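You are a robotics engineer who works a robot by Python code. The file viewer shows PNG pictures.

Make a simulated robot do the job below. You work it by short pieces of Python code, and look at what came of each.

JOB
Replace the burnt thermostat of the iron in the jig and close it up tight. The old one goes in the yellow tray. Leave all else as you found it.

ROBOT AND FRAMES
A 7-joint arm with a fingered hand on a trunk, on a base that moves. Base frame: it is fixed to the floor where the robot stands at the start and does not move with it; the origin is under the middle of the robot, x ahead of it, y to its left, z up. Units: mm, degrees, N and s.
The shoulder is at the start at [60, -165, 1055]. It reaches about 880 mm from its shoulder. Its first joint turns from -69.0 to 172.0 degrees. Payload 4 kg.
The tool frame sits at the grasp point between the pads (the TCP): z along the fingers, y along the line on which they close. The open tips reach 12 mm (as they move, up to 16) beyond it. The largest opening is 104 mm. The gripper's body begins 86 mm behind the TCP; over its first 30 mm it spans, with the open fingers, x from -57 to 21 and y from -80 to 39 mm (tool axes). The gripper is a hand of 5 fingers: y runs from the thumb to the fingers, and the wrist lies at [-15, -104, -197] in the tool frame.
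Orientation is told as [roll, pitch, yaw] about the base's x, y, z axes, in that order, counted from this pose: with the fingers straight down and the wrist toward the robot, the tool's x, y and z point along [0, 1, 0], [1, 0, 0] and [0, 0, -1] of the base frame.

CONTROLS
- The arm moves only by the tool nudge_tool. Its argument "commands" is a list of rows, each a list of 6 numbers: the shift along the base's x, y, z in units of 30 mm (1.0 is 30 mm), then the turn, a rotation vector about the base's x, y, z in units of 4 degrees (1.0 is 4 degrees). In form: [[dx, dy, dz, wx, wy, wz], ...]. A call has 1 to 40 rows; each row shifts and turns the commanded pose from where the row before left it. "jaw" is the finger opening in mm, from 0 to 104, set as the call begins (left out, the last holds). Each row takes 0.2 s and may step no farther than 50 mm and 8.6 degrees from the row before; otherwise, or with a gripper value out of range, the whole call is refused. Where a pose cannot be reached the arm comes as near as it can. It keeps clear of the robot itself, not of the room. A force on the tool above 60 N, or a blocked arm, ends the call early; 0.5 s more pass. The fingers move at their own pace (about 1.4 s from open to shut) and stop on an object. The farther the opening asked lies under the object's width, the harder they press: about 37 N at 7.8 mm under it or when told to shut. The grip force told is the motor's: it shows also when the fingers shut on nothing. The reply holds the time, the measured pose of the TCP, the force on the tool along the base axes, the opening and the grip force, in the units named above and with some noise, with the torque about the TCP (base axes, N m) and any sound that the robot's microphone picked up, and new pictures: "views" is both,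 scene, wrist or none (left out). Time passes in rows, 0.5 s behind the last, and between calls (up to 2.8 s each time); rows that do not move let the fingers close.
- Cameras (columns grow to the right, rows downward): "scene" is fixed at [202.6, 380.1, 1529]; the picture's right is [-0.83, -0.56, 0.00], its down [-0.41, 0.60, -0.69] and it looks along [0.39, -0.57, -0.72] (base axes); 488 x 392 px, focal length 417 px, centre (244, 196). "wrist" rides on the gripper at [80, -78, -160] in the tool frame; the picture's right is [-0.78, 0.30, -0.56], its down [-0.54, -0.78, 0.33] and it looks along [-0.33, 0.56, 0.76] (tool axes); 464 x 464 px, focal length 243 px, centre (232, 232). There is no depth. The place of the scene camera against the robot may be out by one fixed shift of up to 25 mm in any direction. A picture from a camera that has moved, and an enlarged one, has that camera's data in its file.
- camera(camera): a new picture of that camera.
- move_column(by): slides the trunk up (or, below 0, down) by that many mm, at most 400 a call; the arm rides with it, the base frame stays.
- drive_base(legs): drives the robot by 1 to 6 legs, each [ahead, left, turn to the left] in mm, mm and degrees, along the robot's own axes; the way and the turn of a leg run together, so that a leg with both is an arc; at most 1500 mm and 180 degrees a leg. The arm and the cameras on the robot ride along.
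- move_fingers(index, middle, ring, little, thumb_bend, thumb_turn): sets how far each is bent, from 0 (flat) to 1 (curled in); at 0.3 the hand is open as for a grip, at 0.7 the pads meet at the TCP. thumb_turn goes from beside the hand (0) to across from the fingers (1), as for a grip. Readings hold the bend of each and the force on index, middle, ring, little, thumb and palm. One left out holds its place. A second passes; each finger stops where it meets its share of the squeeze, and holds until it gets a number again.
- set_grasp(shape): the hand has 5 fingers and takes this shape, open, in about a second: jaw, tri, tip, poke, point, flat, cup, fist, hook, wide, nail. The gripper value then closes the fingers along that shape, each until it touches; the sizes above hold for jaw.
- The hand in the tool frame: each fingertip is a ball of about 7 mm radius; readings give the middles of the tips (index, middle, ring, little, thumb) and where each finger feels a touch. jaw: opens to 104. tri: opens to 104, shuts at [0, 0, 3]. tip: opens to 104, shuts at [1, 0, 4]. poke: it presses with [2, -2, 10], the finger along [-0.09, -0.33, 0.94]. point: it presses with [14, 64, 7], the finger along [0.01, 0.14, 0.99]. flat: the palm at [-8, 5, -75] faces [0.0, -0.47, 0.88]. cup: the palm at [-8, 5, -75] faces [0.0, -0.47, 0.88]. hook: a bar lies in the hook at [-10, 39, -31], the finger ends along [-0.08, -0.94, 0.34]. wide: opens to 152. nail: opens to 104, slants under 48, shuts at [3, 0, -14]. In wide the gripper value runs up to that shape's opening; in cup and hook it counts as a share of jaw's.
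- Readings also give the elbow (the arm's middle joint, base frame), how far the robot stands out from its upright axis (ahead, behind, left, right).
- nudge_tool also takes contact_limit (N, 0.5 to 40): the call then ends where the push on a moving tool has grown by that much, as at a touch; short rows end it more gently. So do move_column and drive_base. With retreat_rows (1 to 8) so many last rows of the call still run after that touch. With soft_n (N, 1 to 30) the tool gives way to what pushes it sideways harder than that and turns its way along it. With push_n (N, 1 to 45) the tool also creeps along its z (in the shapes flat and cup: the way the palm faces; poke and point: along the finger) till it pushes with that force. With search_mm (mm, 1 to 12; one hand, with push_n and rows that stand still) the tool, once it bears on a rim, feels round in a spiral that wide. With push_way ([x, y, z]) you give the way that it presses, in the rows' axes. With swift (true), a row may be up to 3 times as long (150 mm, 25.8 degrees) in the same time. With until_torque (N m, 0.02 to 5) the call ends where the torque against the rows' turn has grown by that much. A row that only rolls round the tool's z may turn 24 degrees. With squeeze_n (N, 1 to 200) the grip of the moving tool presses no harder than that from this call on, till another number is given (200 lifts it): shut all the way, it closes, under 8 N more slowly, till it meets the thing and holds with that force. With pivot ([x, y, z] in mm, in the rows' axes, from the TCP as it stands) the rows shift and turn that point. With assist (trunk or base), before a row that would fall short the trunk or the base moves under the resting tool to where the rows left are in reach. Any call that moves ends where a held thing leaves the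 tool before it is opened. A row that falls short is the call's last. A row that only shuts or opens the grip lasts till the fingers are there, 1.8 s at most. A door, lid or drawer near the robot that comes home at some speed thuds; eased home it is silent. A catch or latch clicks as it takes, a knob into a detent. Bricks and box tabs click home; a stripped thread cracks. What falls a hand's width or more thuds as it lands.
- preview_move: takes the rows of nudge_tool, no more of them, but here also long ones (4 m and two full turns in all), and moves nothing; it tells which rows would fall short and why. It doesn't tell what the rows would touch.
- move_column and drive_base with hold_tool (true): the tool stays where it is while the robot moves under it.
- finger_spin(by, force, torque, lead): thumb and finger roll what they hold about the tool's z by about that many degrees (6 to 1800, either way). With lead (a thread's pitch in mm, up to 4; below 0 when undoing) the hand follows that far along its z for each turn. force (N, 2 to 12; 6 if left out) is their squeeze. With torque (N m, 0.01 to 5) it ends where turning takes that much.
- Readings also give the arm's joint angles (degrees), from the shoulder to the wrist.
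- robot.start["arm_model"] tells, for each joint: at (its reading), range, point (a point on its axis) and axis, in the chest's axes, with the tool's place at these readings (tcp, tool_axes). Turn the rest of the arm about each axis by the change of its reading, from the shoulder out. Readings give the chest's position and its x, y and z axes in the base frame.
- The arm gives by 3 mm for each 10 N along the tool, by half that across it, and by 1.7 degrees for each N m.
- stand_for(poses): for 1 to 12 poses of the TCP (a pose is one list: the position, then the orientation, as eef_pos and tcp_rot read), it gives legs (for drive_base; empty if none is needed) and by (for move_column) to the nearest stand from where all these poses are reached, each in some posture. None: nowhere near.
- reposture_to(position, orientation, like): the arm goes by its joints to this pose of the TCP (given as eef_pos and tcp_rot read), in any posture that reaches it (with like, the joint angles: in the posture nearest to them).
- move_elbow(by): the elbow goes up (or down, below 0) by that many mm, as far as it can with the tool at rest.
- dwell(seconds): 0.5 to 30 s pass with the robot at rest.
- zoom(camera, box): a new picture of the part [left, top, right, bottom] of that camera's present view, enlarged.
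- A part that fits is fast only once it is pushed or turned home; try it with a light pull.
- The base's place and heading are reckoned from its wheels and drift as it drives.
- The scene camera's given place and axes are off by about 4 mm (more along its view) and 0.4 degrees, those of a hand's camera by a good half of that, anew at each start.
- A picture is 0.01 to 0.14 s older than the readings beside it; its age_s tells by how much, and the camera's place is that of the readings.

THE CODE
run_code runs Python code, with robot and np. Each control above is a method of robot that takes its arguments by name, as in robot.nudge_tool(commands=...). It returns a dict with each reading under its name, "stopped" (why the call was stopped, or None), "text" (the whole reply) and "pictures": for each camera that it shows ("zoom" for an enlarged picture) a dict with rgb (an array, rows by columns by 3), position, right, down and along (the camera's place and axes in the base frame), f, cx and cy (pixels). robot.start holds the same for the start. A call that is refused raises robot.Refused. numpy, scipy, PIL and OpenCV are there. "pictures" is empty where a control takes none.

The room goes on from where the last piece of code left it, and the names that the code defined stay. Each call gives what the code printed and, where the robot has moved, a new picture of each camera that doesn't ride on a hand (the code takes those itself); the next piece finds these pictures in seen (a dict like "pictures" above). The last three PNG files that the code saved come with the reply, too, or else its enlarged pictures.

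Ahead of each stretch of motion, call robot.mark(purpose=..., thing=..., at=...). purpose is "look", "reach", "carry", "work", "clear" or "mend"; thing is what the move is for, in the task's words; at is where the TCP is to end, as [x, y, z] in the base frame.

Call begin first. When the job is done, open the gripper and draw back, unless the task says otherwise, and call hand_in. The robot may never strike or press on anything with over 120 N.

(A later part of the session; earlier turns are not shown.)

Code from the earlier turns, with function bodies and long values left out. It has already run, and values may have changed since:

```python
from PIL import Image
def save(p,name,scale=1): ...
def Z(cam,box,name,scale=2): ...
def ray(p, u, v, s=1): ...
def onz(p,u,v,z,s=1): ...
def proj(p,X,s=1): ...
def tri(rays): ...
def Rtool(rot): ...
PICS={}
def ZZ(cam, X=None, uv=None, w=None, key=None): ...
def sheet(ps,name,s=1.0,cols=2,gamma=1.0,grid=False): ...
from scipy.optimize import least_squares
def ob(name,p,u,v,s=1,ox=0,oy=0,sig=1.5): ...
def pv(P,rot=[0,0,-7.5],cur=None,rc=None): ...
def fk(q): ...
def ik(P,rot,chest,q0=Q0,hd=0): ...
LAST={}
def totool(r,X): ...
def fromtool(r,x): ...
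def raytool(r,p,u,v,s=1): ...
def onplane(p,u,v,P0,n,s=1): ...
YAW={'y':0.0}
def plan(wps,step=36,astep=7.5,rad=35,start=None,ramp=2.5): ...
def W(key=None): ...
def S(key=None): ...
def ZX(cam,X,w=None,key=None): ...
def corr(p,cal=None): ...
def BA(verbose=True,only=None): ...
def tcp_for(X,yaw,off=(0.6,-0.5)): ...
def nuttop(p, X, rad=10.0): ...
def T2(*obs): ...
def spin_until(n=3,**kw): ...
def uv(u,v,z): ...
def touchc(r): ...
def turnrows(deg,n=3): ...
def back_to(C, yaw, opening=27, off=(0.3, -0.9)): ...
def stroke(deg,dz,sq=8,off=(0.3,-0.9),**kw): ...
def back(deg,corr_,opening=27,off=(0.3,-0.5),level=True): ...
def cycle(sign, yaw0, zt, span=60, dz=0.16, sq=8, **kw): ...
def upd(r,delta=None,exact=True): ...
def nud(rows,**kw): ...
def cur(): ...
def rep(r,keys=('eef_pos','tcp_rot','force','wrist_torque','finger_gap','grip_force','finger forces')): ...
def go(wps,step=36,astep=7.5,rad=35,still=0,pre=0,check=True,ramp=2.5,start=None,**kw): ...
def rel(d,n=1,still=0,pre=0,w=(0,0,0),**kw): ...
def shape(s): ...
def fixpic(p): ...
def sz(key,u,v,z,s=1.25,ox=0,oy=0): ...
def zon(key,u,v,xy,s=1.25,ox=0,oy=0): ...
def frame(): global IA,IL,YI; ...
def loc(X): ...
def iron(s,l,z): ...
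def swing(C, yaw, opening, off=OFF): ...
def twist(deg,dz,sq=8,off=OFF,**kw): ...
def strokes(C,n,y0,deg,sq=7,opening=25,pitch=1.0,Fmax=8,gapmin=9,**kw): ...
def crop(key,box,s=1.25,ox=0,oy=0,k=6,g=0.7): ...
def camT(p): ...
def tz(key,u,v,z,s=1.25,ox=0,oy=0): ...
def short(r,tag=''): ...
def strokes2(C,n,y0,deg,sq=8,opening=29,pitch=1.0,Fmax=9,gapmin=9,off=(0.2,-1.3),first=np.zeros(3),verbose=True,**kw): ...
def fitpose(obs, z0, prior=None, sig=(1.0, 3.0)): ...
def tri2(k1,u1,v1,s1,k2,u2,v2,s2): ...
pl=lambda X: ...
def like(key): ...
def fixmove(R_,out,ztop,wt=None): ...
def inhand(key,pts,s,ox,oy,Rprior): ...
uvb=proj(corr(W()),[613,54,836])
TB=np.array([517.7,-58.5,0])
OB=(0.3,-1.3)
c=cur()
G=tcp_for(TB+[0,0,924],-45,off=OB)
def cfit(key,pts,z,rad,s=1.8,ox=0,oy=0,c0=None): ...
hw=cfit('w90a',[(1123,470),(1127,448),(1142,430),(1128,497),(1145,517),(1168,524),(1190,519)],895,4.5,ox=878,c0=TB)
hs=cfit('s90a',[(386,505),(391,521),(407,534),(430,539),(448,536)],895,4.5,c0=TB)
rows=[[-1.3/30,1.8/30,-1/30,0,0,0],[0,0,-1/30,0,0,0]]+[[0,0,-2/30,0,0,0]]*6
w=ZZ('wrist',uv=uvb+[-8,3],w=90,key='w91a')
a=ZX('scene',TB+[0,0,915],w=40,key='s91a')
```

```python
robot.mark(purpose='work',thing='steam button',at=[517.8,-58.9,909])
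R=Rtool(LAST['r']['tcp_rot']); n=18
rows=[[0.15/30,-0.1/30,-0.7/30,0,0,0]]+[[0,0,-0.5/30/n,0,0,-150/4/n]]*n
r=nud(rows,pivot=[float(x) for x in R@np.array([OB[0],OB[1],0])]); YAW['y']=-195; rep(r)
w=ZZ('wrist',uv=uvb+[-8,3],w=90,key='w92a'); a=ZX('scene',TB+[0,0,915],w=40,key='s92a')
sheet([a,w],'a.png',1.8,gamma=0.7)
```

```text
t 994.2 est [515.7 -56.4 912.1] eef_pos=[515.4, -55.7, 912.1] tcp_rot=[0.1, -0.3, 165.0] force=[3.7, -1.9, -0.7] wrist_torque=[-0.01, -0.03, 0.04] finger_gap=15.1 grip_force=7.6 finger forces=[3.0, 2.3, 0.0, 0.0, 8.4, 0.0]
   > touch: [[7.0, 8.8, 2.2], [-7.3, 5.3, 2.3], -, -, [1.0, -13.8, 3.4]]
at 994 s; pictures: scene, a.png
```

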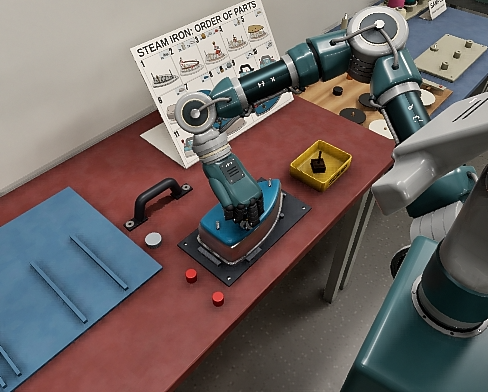

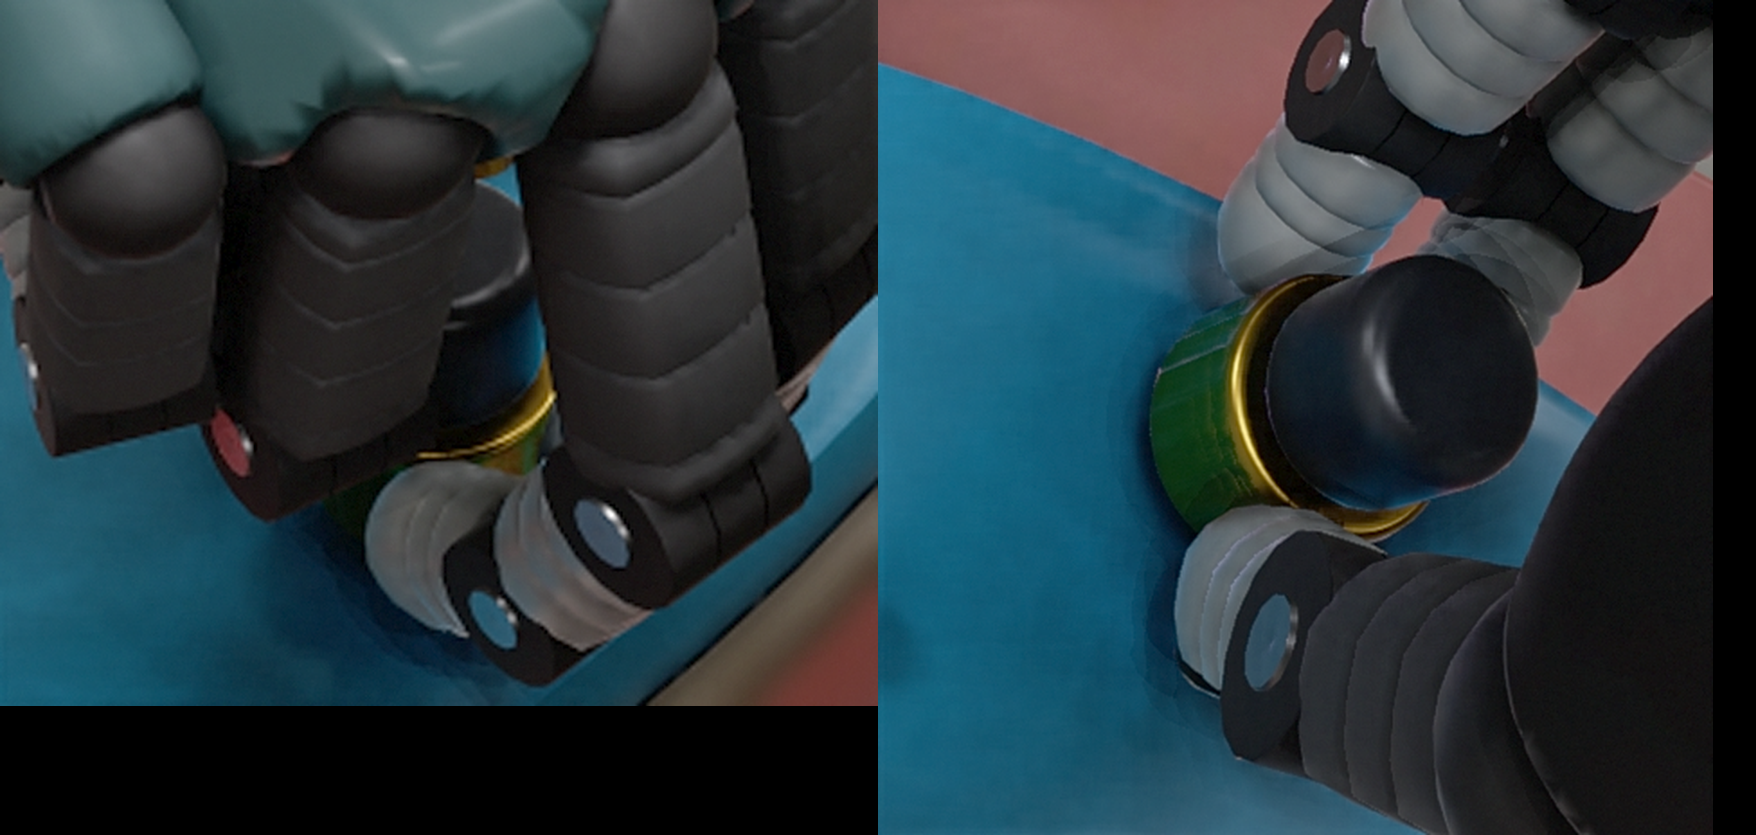

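```python
CB=np.array([517.8,-57.9,912.2]); TOTB=-150
TOTB+=strokes2(CB,3,-45,-150,sq=8,opening=30,pitch=1.2,off=OB,first=np.array([0.7,-0.4,0.]))
print(TOTB,CB)
w=ZZ('wrist',uv=uvb+[-8,3],w=90,key='w93a'); a=ZX('scene',TB+[0,0,915],w=40,key='s93a')
sheet([a,w],'a.png',1.8,gamma=0.7)
```

```text
e [ 1.9 -0.8  0. ] | 1005.4 [516.3, -56.7, 912.2] F [5.5, -2.6, -0.3] Tz 0.03 gap 16.8 [2.5, 0.7, 8.3]  
e [ 2.1 -1.2 -0.4] | 1016.2 [517.1, -55.6, 911.1] F [3.4, -2.3, 0.3] Tz 0.07 gap 15.7 [3.2, 1.2, 8.2]  
e [ 1.3 -1.9 -2.4] | 1027.0 [517.6, -57.7, 913.3] F [5.3, -4.1, -0.7] Tz 0.05 gap 12.5 [3.6, 1.8, 9.9]  
-600 [518.5 -58.4 910.7]
at 1027 s; pictures: scene, a.png
```

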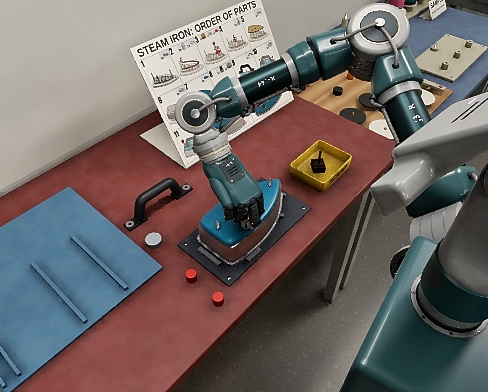

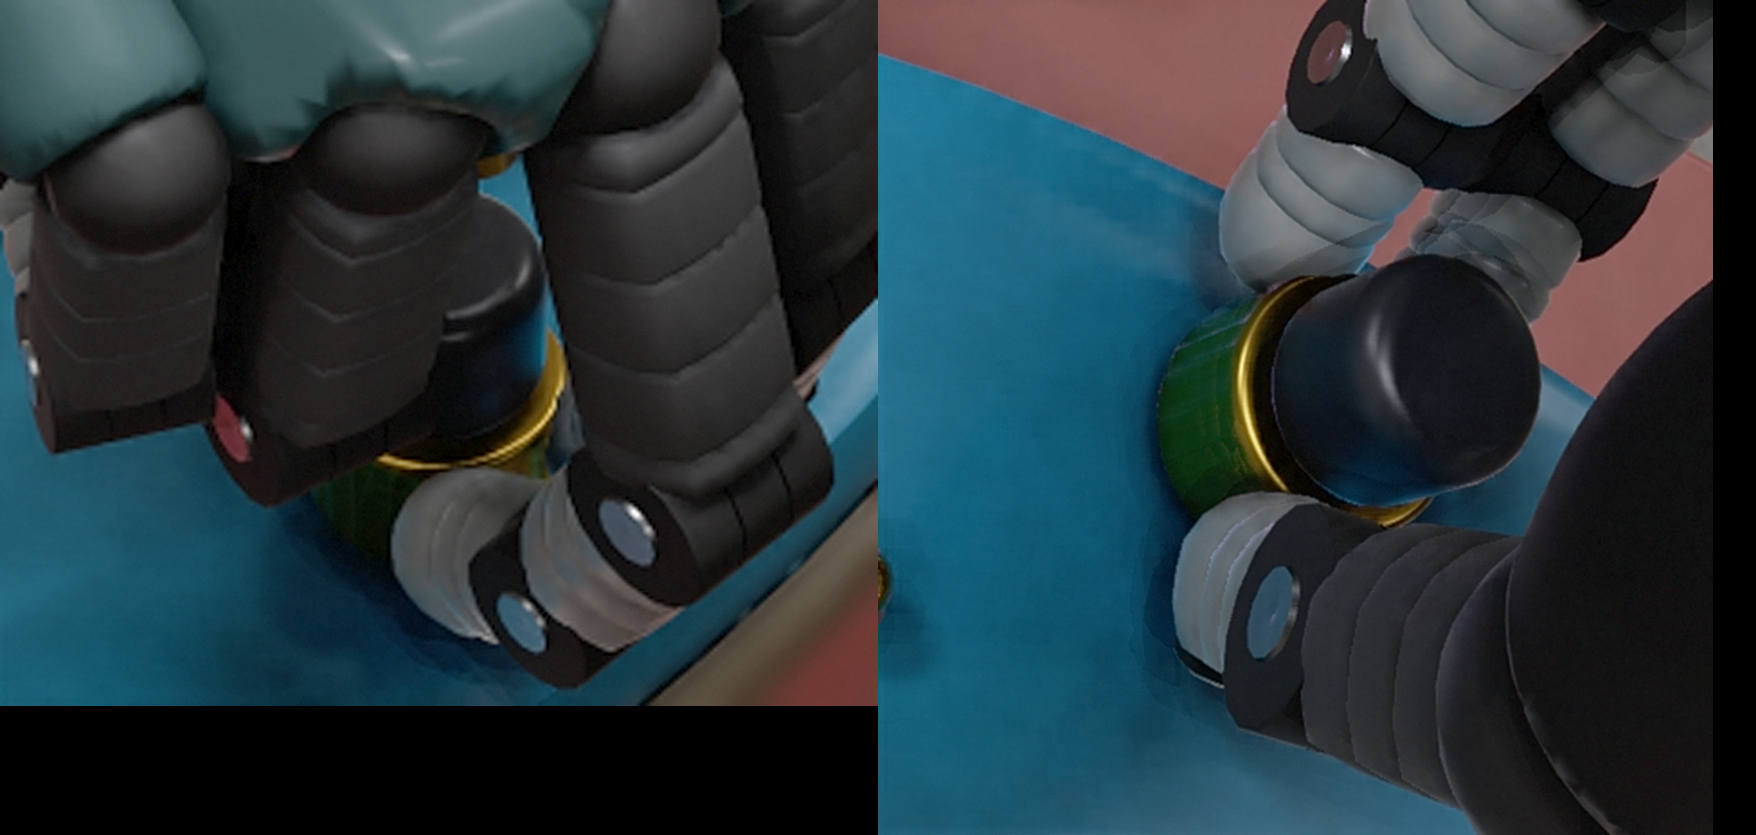

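```python
def strokes3(C,n,y0,deg,sq=8,opening=30,pitch=1.0,Fmax=9,gapmin=9,off=(0.2,-1.3),first=np.zeros(3),ff=np.zeros(3),Tmax=1,**kw):
    tot=0; corr_=np.array(first,float)
    for i in range(n):
        c=cur(); dy=y0-c[5]; m=max(2,int(np.ceil(abs(dy)/8.4))); R=Rtool(c[3:]); pv_=R@np.array([off[0],off[1],0])
        w=np.degrees(np.cross(R[:,2],[0,0,-1.]))*0.5
        rb=nud([[0]*6]*2+[np.r_[corr_/30/m,(w+[0,0,dy])/4/m]]*m,jaw=opening,pivot=[float(x) for x in pv_]); YAW['y']=y0; c=cur()
        e=C-(np.array(rb['eef_pos'])+Rtool(c[3:])@np.array([off[0],off[1],0]))
        r=twist(deg,deg/360*pitch,sq=sq,off=off,**kw); tot+=deg; C[2]+=deg/360*pitch
        F=np.array(r['force'])
        e2=C-(np.array(r['eef_pos'])+Rtool(r['tcp_rot'])@np.array([off[0],off[1],0]))
        corr_=ff+np.clip(np.r_[0.25*e[:2]+0.13*F[:2],0.3*(e[2]+e2[2])],-1.2,1.2)
        print('e',e,'e2',e2,'|',r['time'],r['eef_pos'],'F',r['force'],'Tz',r['wrist_torque'][2],'gap',r['finger_gap'],[r['finger forces'][i] for i in(0,1,4)],r['stopped'] or '',r.get('heard') or '')
        if r['stopped'] or np.linalg.norm(F)>Fmax or r['finger_gap']<gapmin or r.get('heard') or abs(r['wrist_torque'][2])>Tmax: break
    return tot,corr_
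CB=np.array([518.1,-58.2,910.7])
t,nx=strokes3(CB,3,-45,-150,pitch=1.2,off=OB,first=np.array([1.7,-1.3,-1.4]),ff=np.array([0.3,-0.2,0])); TOTB+=t
print(TOTB,CB,nx)
w=ZZ('wrist',uv=uvb+[-8,3],w=90,key='w94a'); a=ZX('scene',TB+[0,0,915],w=40,key='s94a')
sheet([a,w],'a.png',1.8,gamma=0.7)
```

```text
e [-0.6  0.4 -0.2] e2 [0.6 0.9 0.4] | 1038.3 [516.3, -58.5, 909.8] F [-2.8, 1.6, -0.3] Tz 0.02 gap 15.4 [4.9, 5.8, 5.0]  
e [-0.6  1.5 -0.1] e2 [ 0.3  0.6 -0.8] | 1049.0 [516.6, -58.2, 910.5] F [-4.5, -0.7, 0.0] Tz 0.03 gap 12.4 [4.7, 6.0, 6.2]  
e [-0.8 -0.2 -1.1] e2 [ 0.8  0.6 -0.4] | 1060.0 [516.1, -58.2, 909.6] F [-2.7, 0.4, 0.6] Tz 0.02 gap 14.7 [6.0, 4.2, 6.1]  
-1050 [518.1 -58.2 909.2] [-0.2 -0.2 -0.5]
at 1060 s; pictures: scene, a.png
```

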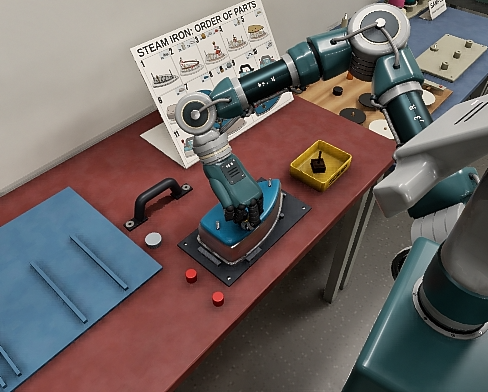

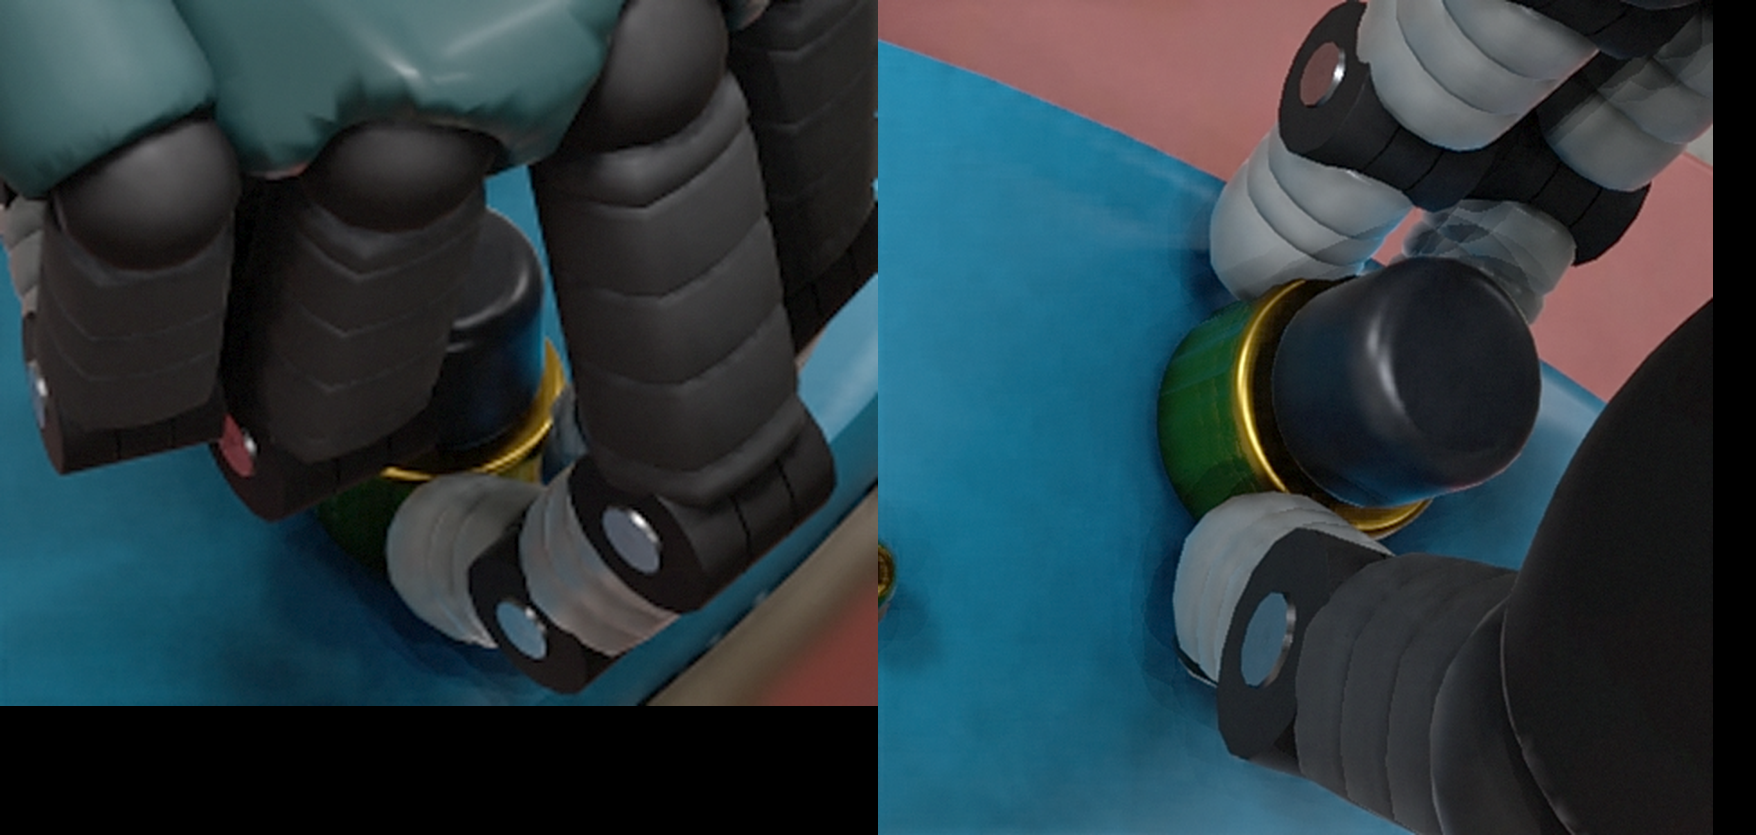

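```python
CB=np.array([517.8,-58.2,909.4])
for i in range(3):
    t,nx=strokes3(CB,1,-45,-150,sq=14,pitch=1.0,off=OB,first=nx,ff=np.array([0.2,-0.15,0]),until_torque=0.09); TOTB+=t
    r=LAST['r']; print(r['tcp_rot'])
    if r['stopped'] or abs(r['wrist_torque'][2])>0.08 or np.linalg.norm(r['force'])>9: break
print(TOTB,CB,nx)
w=ZZ('wrist',uv=uvb+[-8,3],w=90,key='w95a'); a=ZX('scene',TB+[0,0,915],w=40,key='s95a')
sheet([a,w],'a.png',1.8,gamma=0.7)
```

```text
e [-0.3  1.4 -1.4] e2 [ 0.3  0.7 -1.5] | 1069.4 [516.6, -59.9, 910.5] F [-1.3, -1.6, -0.6] Tz 0.05 gap 13.2 [9.1, 8.4, 12.4] stopped in row 13: the torque grew by the amount asked; the commanded pose is now the measured one 
[0.0, 0.4, -121.1]
-1200 [517.8 -58.2 909. ] [-0.  -0.  -0.9]
at 1069 s; pictures: scene, a.png
```

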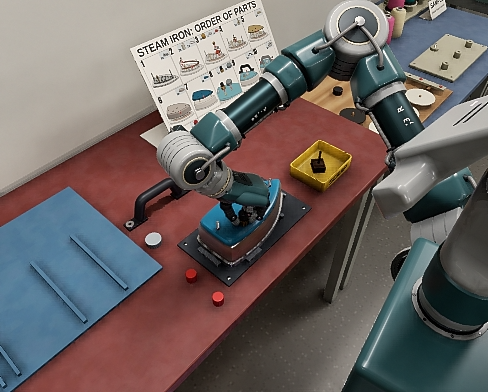

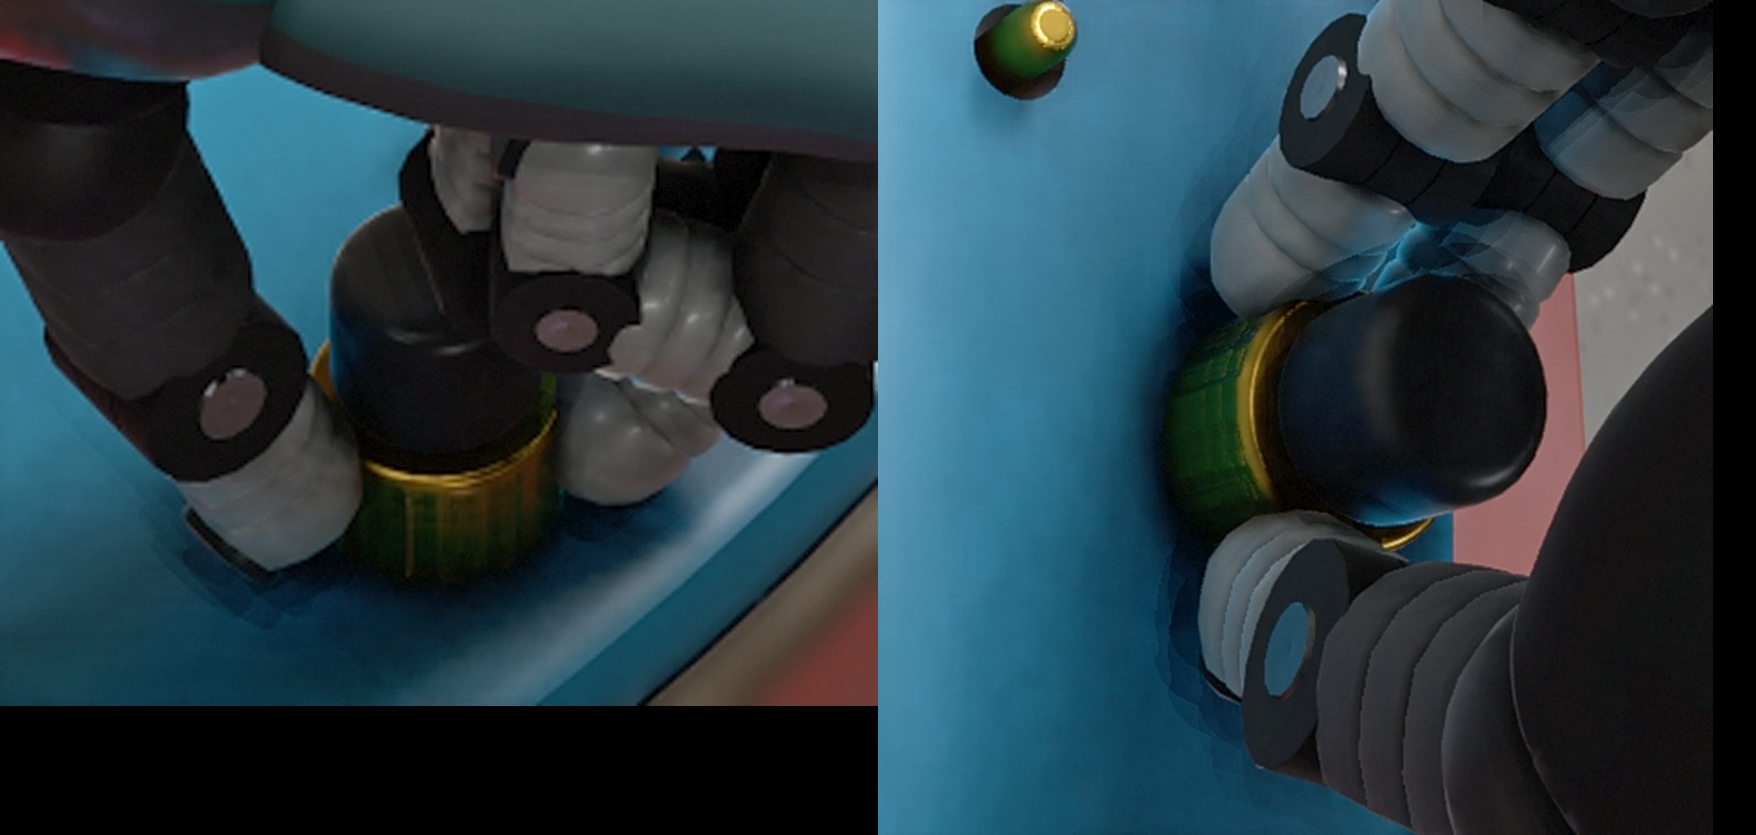

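```python
def circ(key,C,rad,s=1.8,n=90):
    a=np.linspace(0,2*np.pi,n); return proj(corr(PICS[key]),np.array(C)+rad*np.c_[np.cos(a),np.sin(a),0*a],s)
from PIL import ImageDraw
def over(key,circles,s=1.8,gamma=0.6):
    p=PICS[key]; im=Image.fromarray(((p['rgb']/255.)**gamma*255).astype('uint8')); im=im.resize((int(im.width*s),int(im.height*s)),Image.LANCZOS); d=ImageDraw.Draw(im)
    for C,rad,col in circles:
        for u,v in circ(key,C,rad,s,48): d.ellipse([u-1.2,v-1.2,u+1.2,v+1.2],fill=col)
    return im
def side(ims,name):
    o=Image.new('RGB',(sum(i.width for i in ims),max(i.height for i in ims))); x=0
    for i in ims: o.paste(i,(x,0)); x+=i.width
    o.save(name)
cs=[(TB+[0,0,896.7],11,'red'),(TB+[0,0,909.3],11,'red'),(TB+[0,0,925],9,'red')]
side([over('s95a',cs),over('s94a',cs)],'a.png')
print([k for k in PICS if k[0]=='s'][:70])
```

```text
['s0a', 's0b', 's0c', 's0d', 's1a', 's2a', 's2b', 's2c', 's2d', 's2e', 's3a', 's4a', 's5a', 's6a', 's7a', 's8a', 's8b', 's10a', 's10b', 's10c', 's11a', 's12a', 's13a', 's14a', 's15a', 's17a', 's17b', 's18a', 's18b', 's19a', 's19b', 's20a', 's20b', 's21a', 's21b', 's21c', 's22a', 's22b', 's22c', 's23a', 's24a', 's24b', 's25a', 's26a', 's27a', 's28a', 's29a', 's29b', 's30a', 's31a', 's32a', 's32b', 's33a', 's34a', 's35a', 's36a', 's37a', 's38a', 's38b', 's39a', 's39b', 's40a', 's40b', 's41a', 's41b', 's42a', 's43a', 's44a', 's44b', 's44c']
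at 1069 s; pictures: a.png
```

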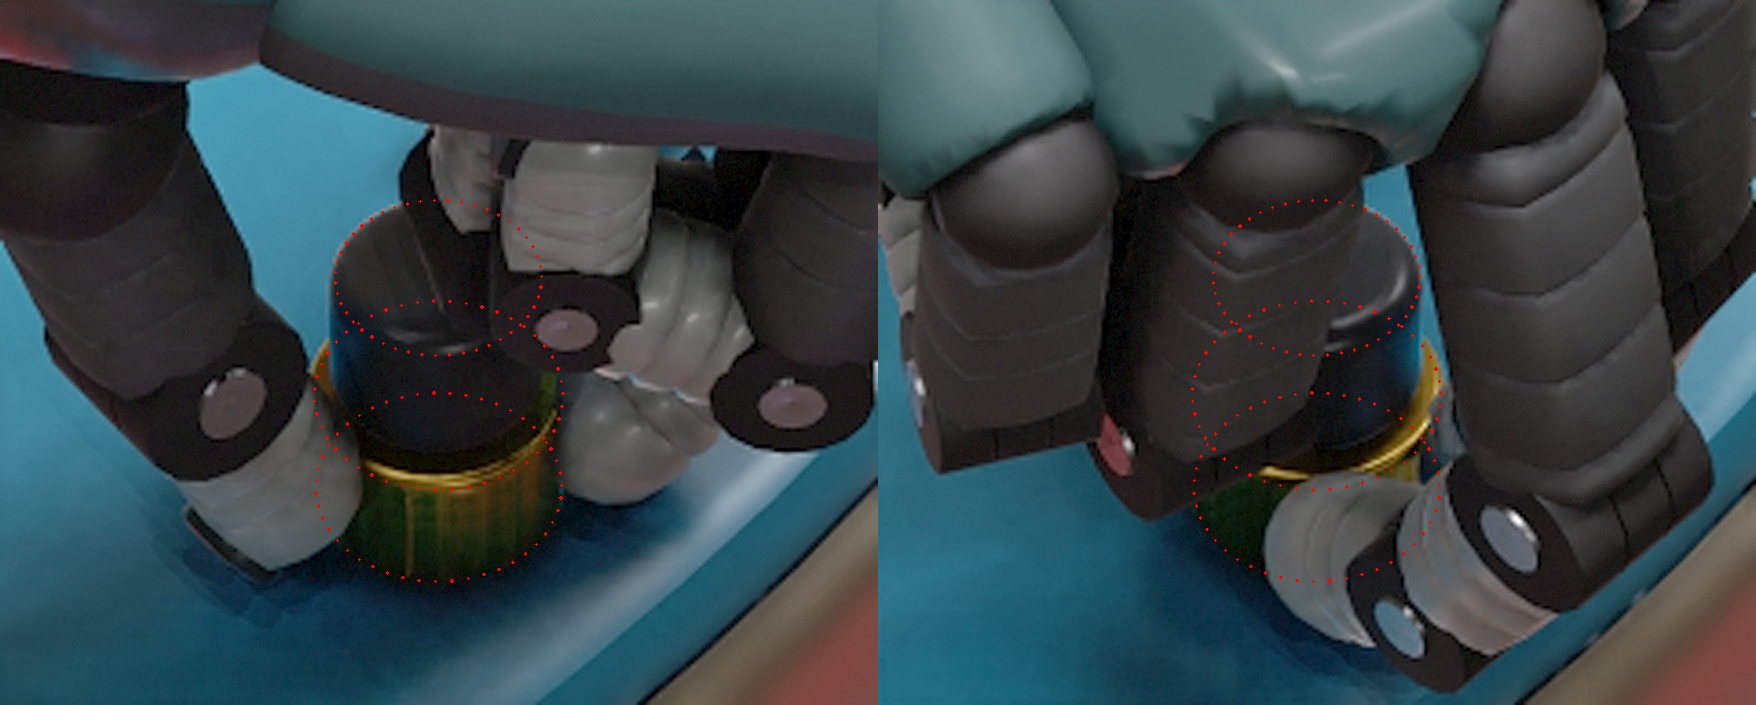

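```python
def tighten(deg,sq,T,off,per=3.0,dz=0,pre=2):
    n=int(np.ceil(abs(deg)/per)); R=Rtool(LAST['r']['tcp_rot'])
    rows=[[0]*6]*pre+[[0,0,dz/30/n,0,0,deg/4/n]]*n
    y0=YAW['y']
    r=nud(rows,jaw=0,squeeze_n=sq,until_torque=T,pivot=[float(x) for x in R@np.array([off[0],off[1],0])])
    YAW['y']=y0+deg/2; cur(); print('turned',YAW['y']-y0); return rep(r)
r=tighten(-70,24,0.16,OB,dz=-0.3)
w=ZZ('wrist',uv=uvb+[-8,3],w=90,key='w96a'); a=ZX('scene',TB+[0,0,915],w=40,key='s96a')
sheet([a,w],'a.png',1.8,gamma=0.7)
```

```text
turned -59.099999999999994
t 1076.5 est [517.3 -56.  908.9] eef_pos=[517.3, -56.0, 908.9] tcp_rot=[-0.3, -0.5, 179.8] force=[2.8, 4.1, -0.3] wrist_torque=[-0.05, 0.1, 0.22] finger_gap=8.6 grip_force=23.9 finger forces=[19.9, 7.8, 0.0, 0.1, 26.4, 0.0]
   > touch: [[6.6, 6.4, 4.5], [-4.3, 3.9, 4.1], -, -, [0.4, -13.9, 1.3]]
   > stopped in row 23: the torque grew by the amount asked; the commanded pose is now the measured one
at 1077 s; pictures: scene, a.png
```

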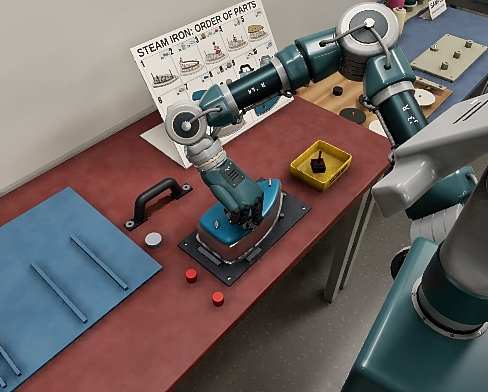

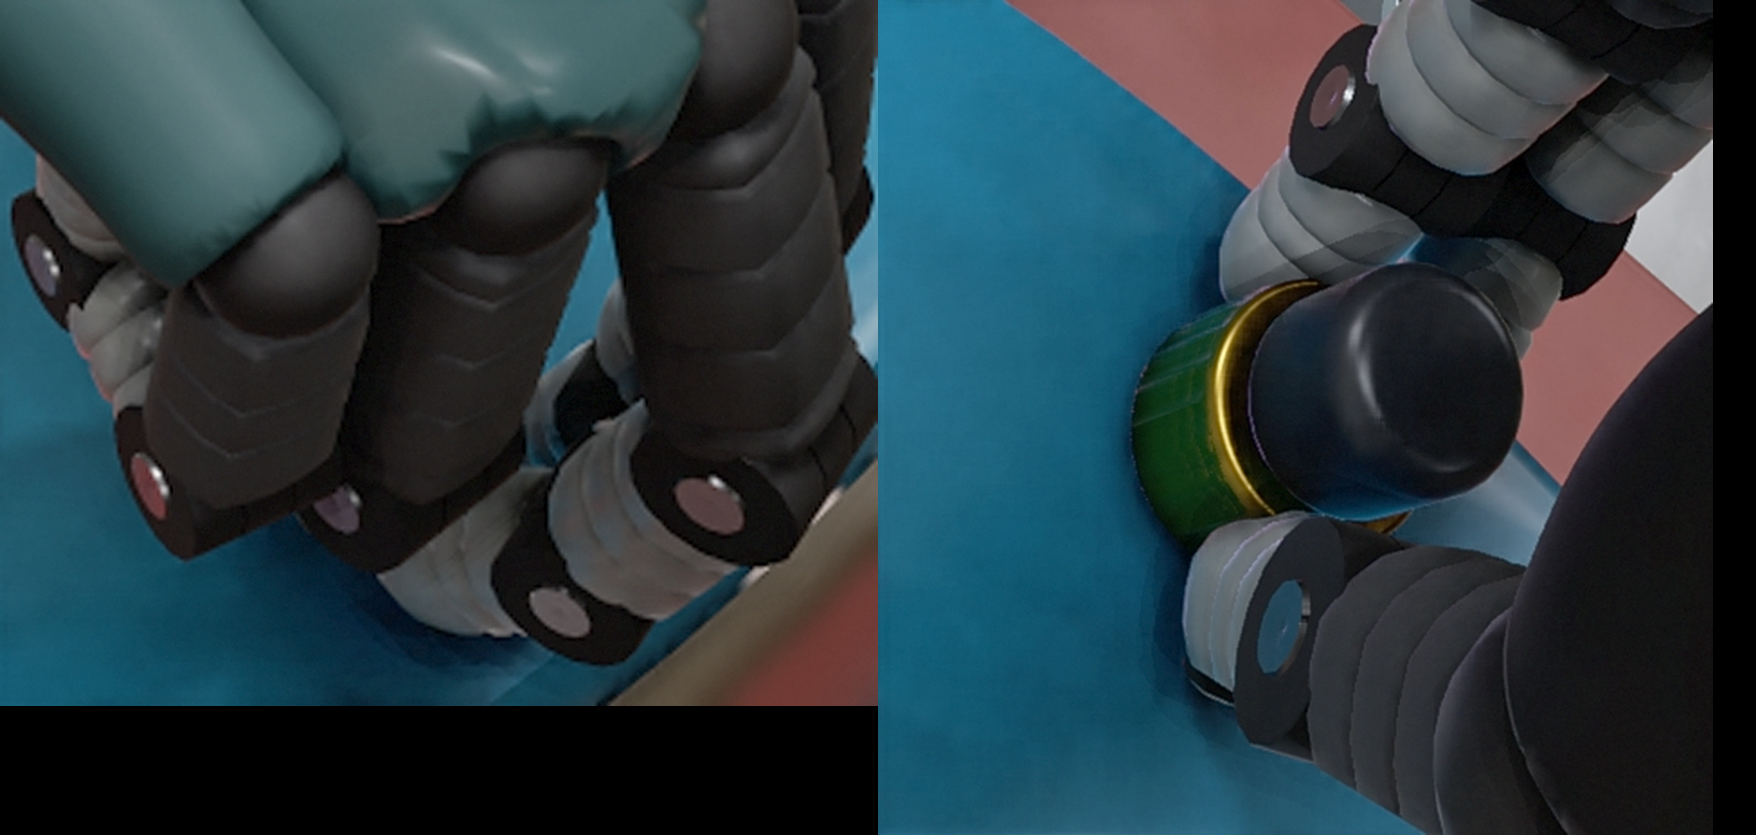

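```python
c=cur(); print(c)
OD=(0.2,-1.0); D=np.array([678.2,40.0,832.4]); G=tcp_for(D,-14,off=OD)
robot.mark(purpose='reach',thing='dial',at=list(G))
r=go([[c[0],c[1],962,c[5]+8],[G[0]-12,G[1]-8,945,-40],[G[0],G[1],858,-14]],pre=2,jaw=44,astep=8.2,still=1,rad=25)
w=ZX('wrist',D,w=100,key='w97a'); a=ZX('scene',iron(55,-15,905),w=40,key='s97a')
sheet([a,w],'a.png',1.8,gamma=0.7)
```

```text
[ 517.3  -56.   908.9   -0.3   -0.5 -180.2]
t 1083.8 est [679.3  40.2 857.7] eef_pos=[679.4, 40.7, 857.5] tcp_rot=[0.0, 0.5, -14.5] force=[0.0, 0.0, 0.4] wrist_torque=[-0.02, 0.0, -0.01] finger_gap=44.9 grip_force=0.0 finger forces=[0.1, 0.0, 0.0, 0.0, 0.1, 0.1]
at 1084 s; pictures: scene, a.png
```

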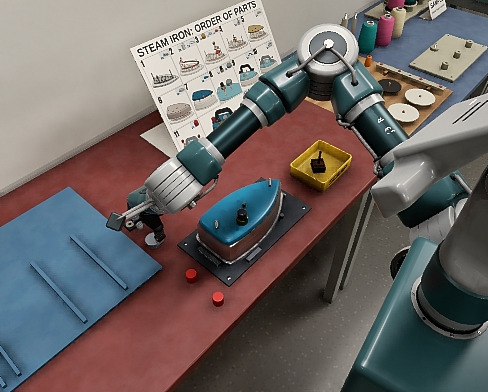

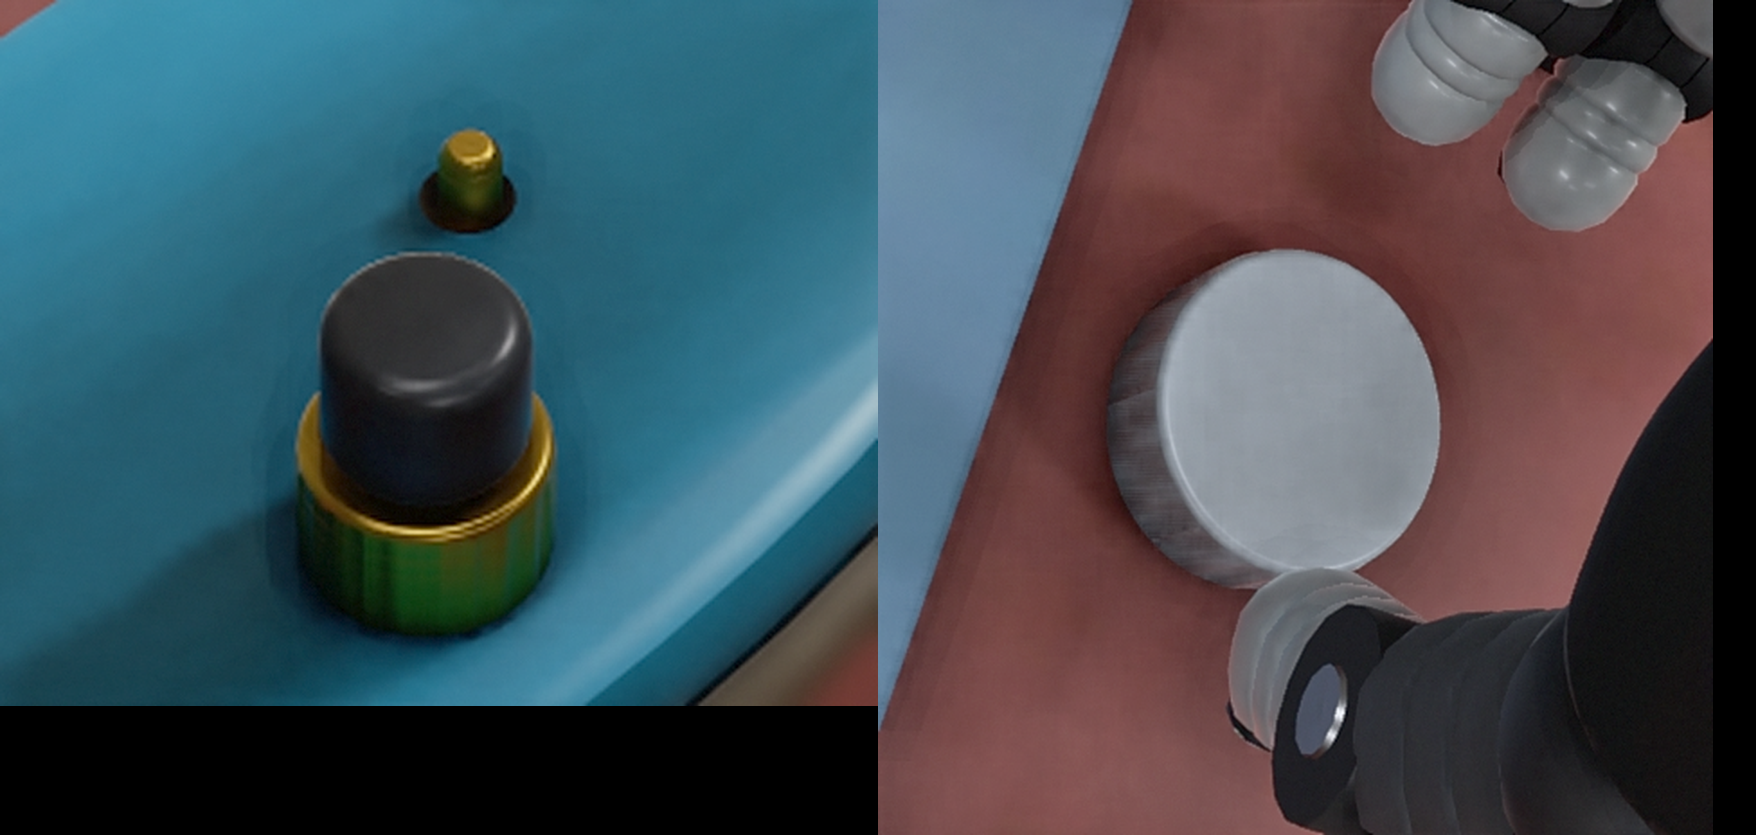

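```python
for k in PICS:
    p=PICS[k]
    if k[0]=='s' and int(''.join(ch for ch in k if ch.isdigit()))<36:
        u=proj(corr(p),TB+[0,0,910]); 
        if 0<u[0]<p['rgb'].shape[1] and 0<u[1]<p['rgb'].shape[0]: print(k,round(p['f']/417,1),u.round(0),end=' | ')
sheet([PICS[k] for k in ['s0a','s0b','s0c','s0d','s29a','s29b','s30a','s31a']],'a.png',0.9,cols=4)
```

```text
s0b 6.0 [234. 302.] | s10a 6.0 [404. 188.] | s11a 6.0 [408. 187.] | s12a 6.0 [408. 187.] | s13a 6.0 [419. 191.] | s14a 6.0 [416. 191.] | s15a 6.0 [416. 191.] | s17a 6.0 [415. 176.] | s18a 6.0 [413. 177.] | s19a 6.0 [413. 177.] | s19b 6.0 [112. 390.] | s21a 6.0 [359. 163.] | s21b 6.0 [122. 351.] | s21c 6.0 [242. 258.] | s22a 6.0 [257. 226.] | s23a 6.0 [257. 226.] | s24a 6.0 [257. 226.] | s25a 6.0 [257. 226.] | s26a 6.0 [257. 226.] | s27a 6.0 [257. 226.] | s28a 6.0 [257. 226.] | s29a 6.0 [233. 286.] | s29b 6.0 [321. 193.] | s30a 6.0 [234. 291.] | s31a 6.0 [234. 291.] | s32b 6.0 [251. 249.] | s33a 6.0 [244. 226.] | s34a 6.0 [244. 226.] | s35a 6.0 [244. 226.] |
at 1084 s; pictures: a.png
```

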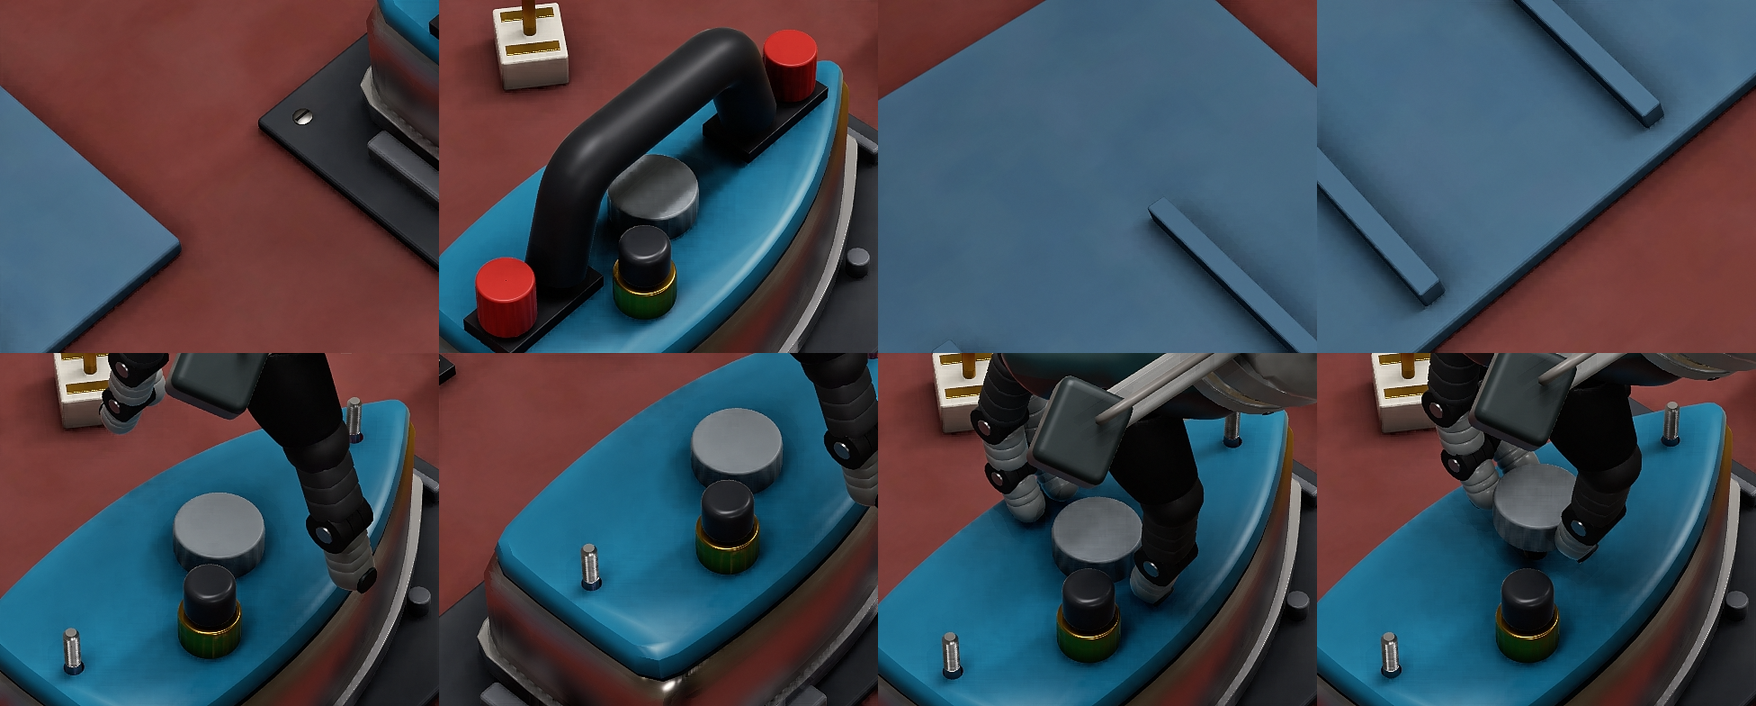

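```python
import cv2
now=like('s31a'); PICS['s97b']=now; old=PICS['s31a']
def match(a,b,uv,hw=14,hh=16,sr=22):
    u,v=[int(round(x)) for x in uv]
    A=cv2.resize(a['rgb'][v-hh:v+hh,u-hw:u+hw],None,fx=4,fy=4,interpolation=cv2.INTER_CUBIC)
    u0=max(u-hw-sr,0); v0=max(v-hh-sr,0)
    Bm=cv2.resize(b['rgb'][v0:v+hh+sr,u0:u+hw+sr],None,fx=4,fy=4,interpolation=cv2.INTER_CUBIC)
    m=cv2.matchTemplate(Bm,A,cv2.TM_CCOEFF_NORMED); _,mx,_,l=cv2.minMaxLoc(m)
    return np.array([l[0]/4+u0-(u-hw),l[1]/4+v0-(v-hh)]),round(mx,2)
dR=match(old,now,(80,335),14,26); dF=match(old,now,(394,80),14,26); dB=match(old,now,(234,300),38,40)
print(dR,dF,dB,'cover shift at button ~',dR[0]*0.72+dF[0]*0.28)
sheet([old,now],'a.png',1.8)
print('dial wrist',cfit('w97a',[(1160,390),(1190,290),(1280,250),(1380,290),(1440,410),(1410,525),(1200,520)],831,None,ox=878,c0=D))
```

```text
(array([-8., -6.]), 0.83) (array([-1.2, -0.5]), 0.75) (array([-7.5, -3.5]), 0.8) cover shift at button ~ [-6.1 -4.5]
dial wrist [679.8  38.4  17. ]
at 1084 s; pictures: a.png
```

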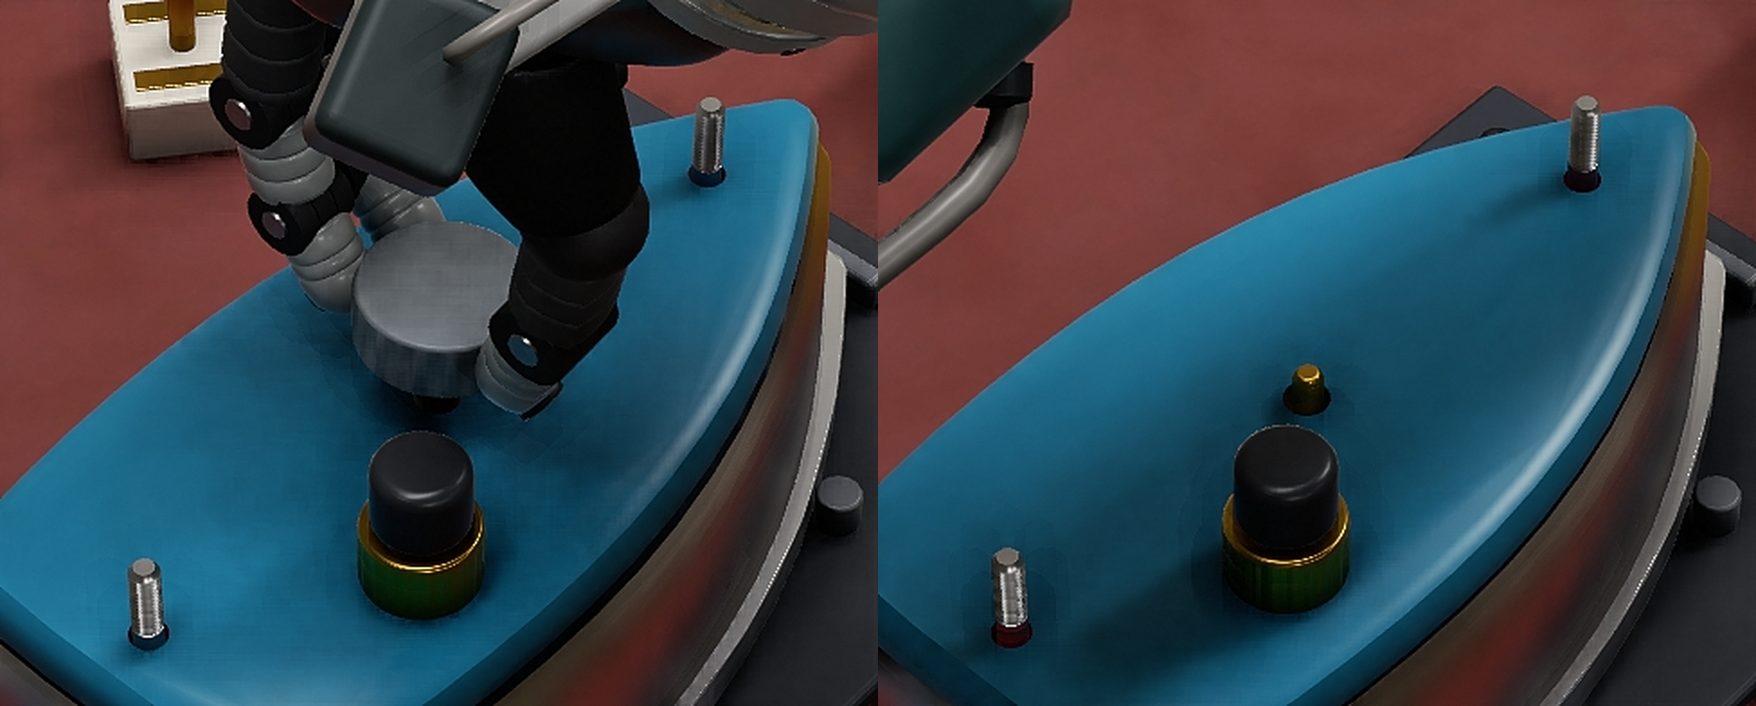

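```python
ims=[];lab=[]
for k in PICS:
    p=PICS[k]
    if k[0]=='s' and 'cam' in p:
        n=int(''.join(ch for ch in k if ch.isdigit()))
        if 19<=n<=46 or n in(87,88,97):
            q=corr(p); u=proj(q,iron(0,0,903)); sc=p['f']/417/6
            if 20<u[0]<468 and 30<u[1]<365 and sc>0.6:
                h=int(45*sc); w_=int(40*sc); im=Image.fromarray(p['rgb']).crop((int(u[0])-w_,int(u[1])-h,int(u[0])+w_,int(u[1])+h)).resize((240,270),Image.LANCZOS)
                ImageDraw.Draw(im).text((4,4),k,fill='white'); ims.append(im)
cols=7; o=Image.new('RGB',(240*cols,270*((len(ims)+cols-1)//cols)))
for i,im in enumerate(ims): o.paste(im,((i%cols)*240,(i//cols)*270))
o.save('a.png'); print(len(ims))
```

```text
30
at 1084 s; pictures: a.png
```

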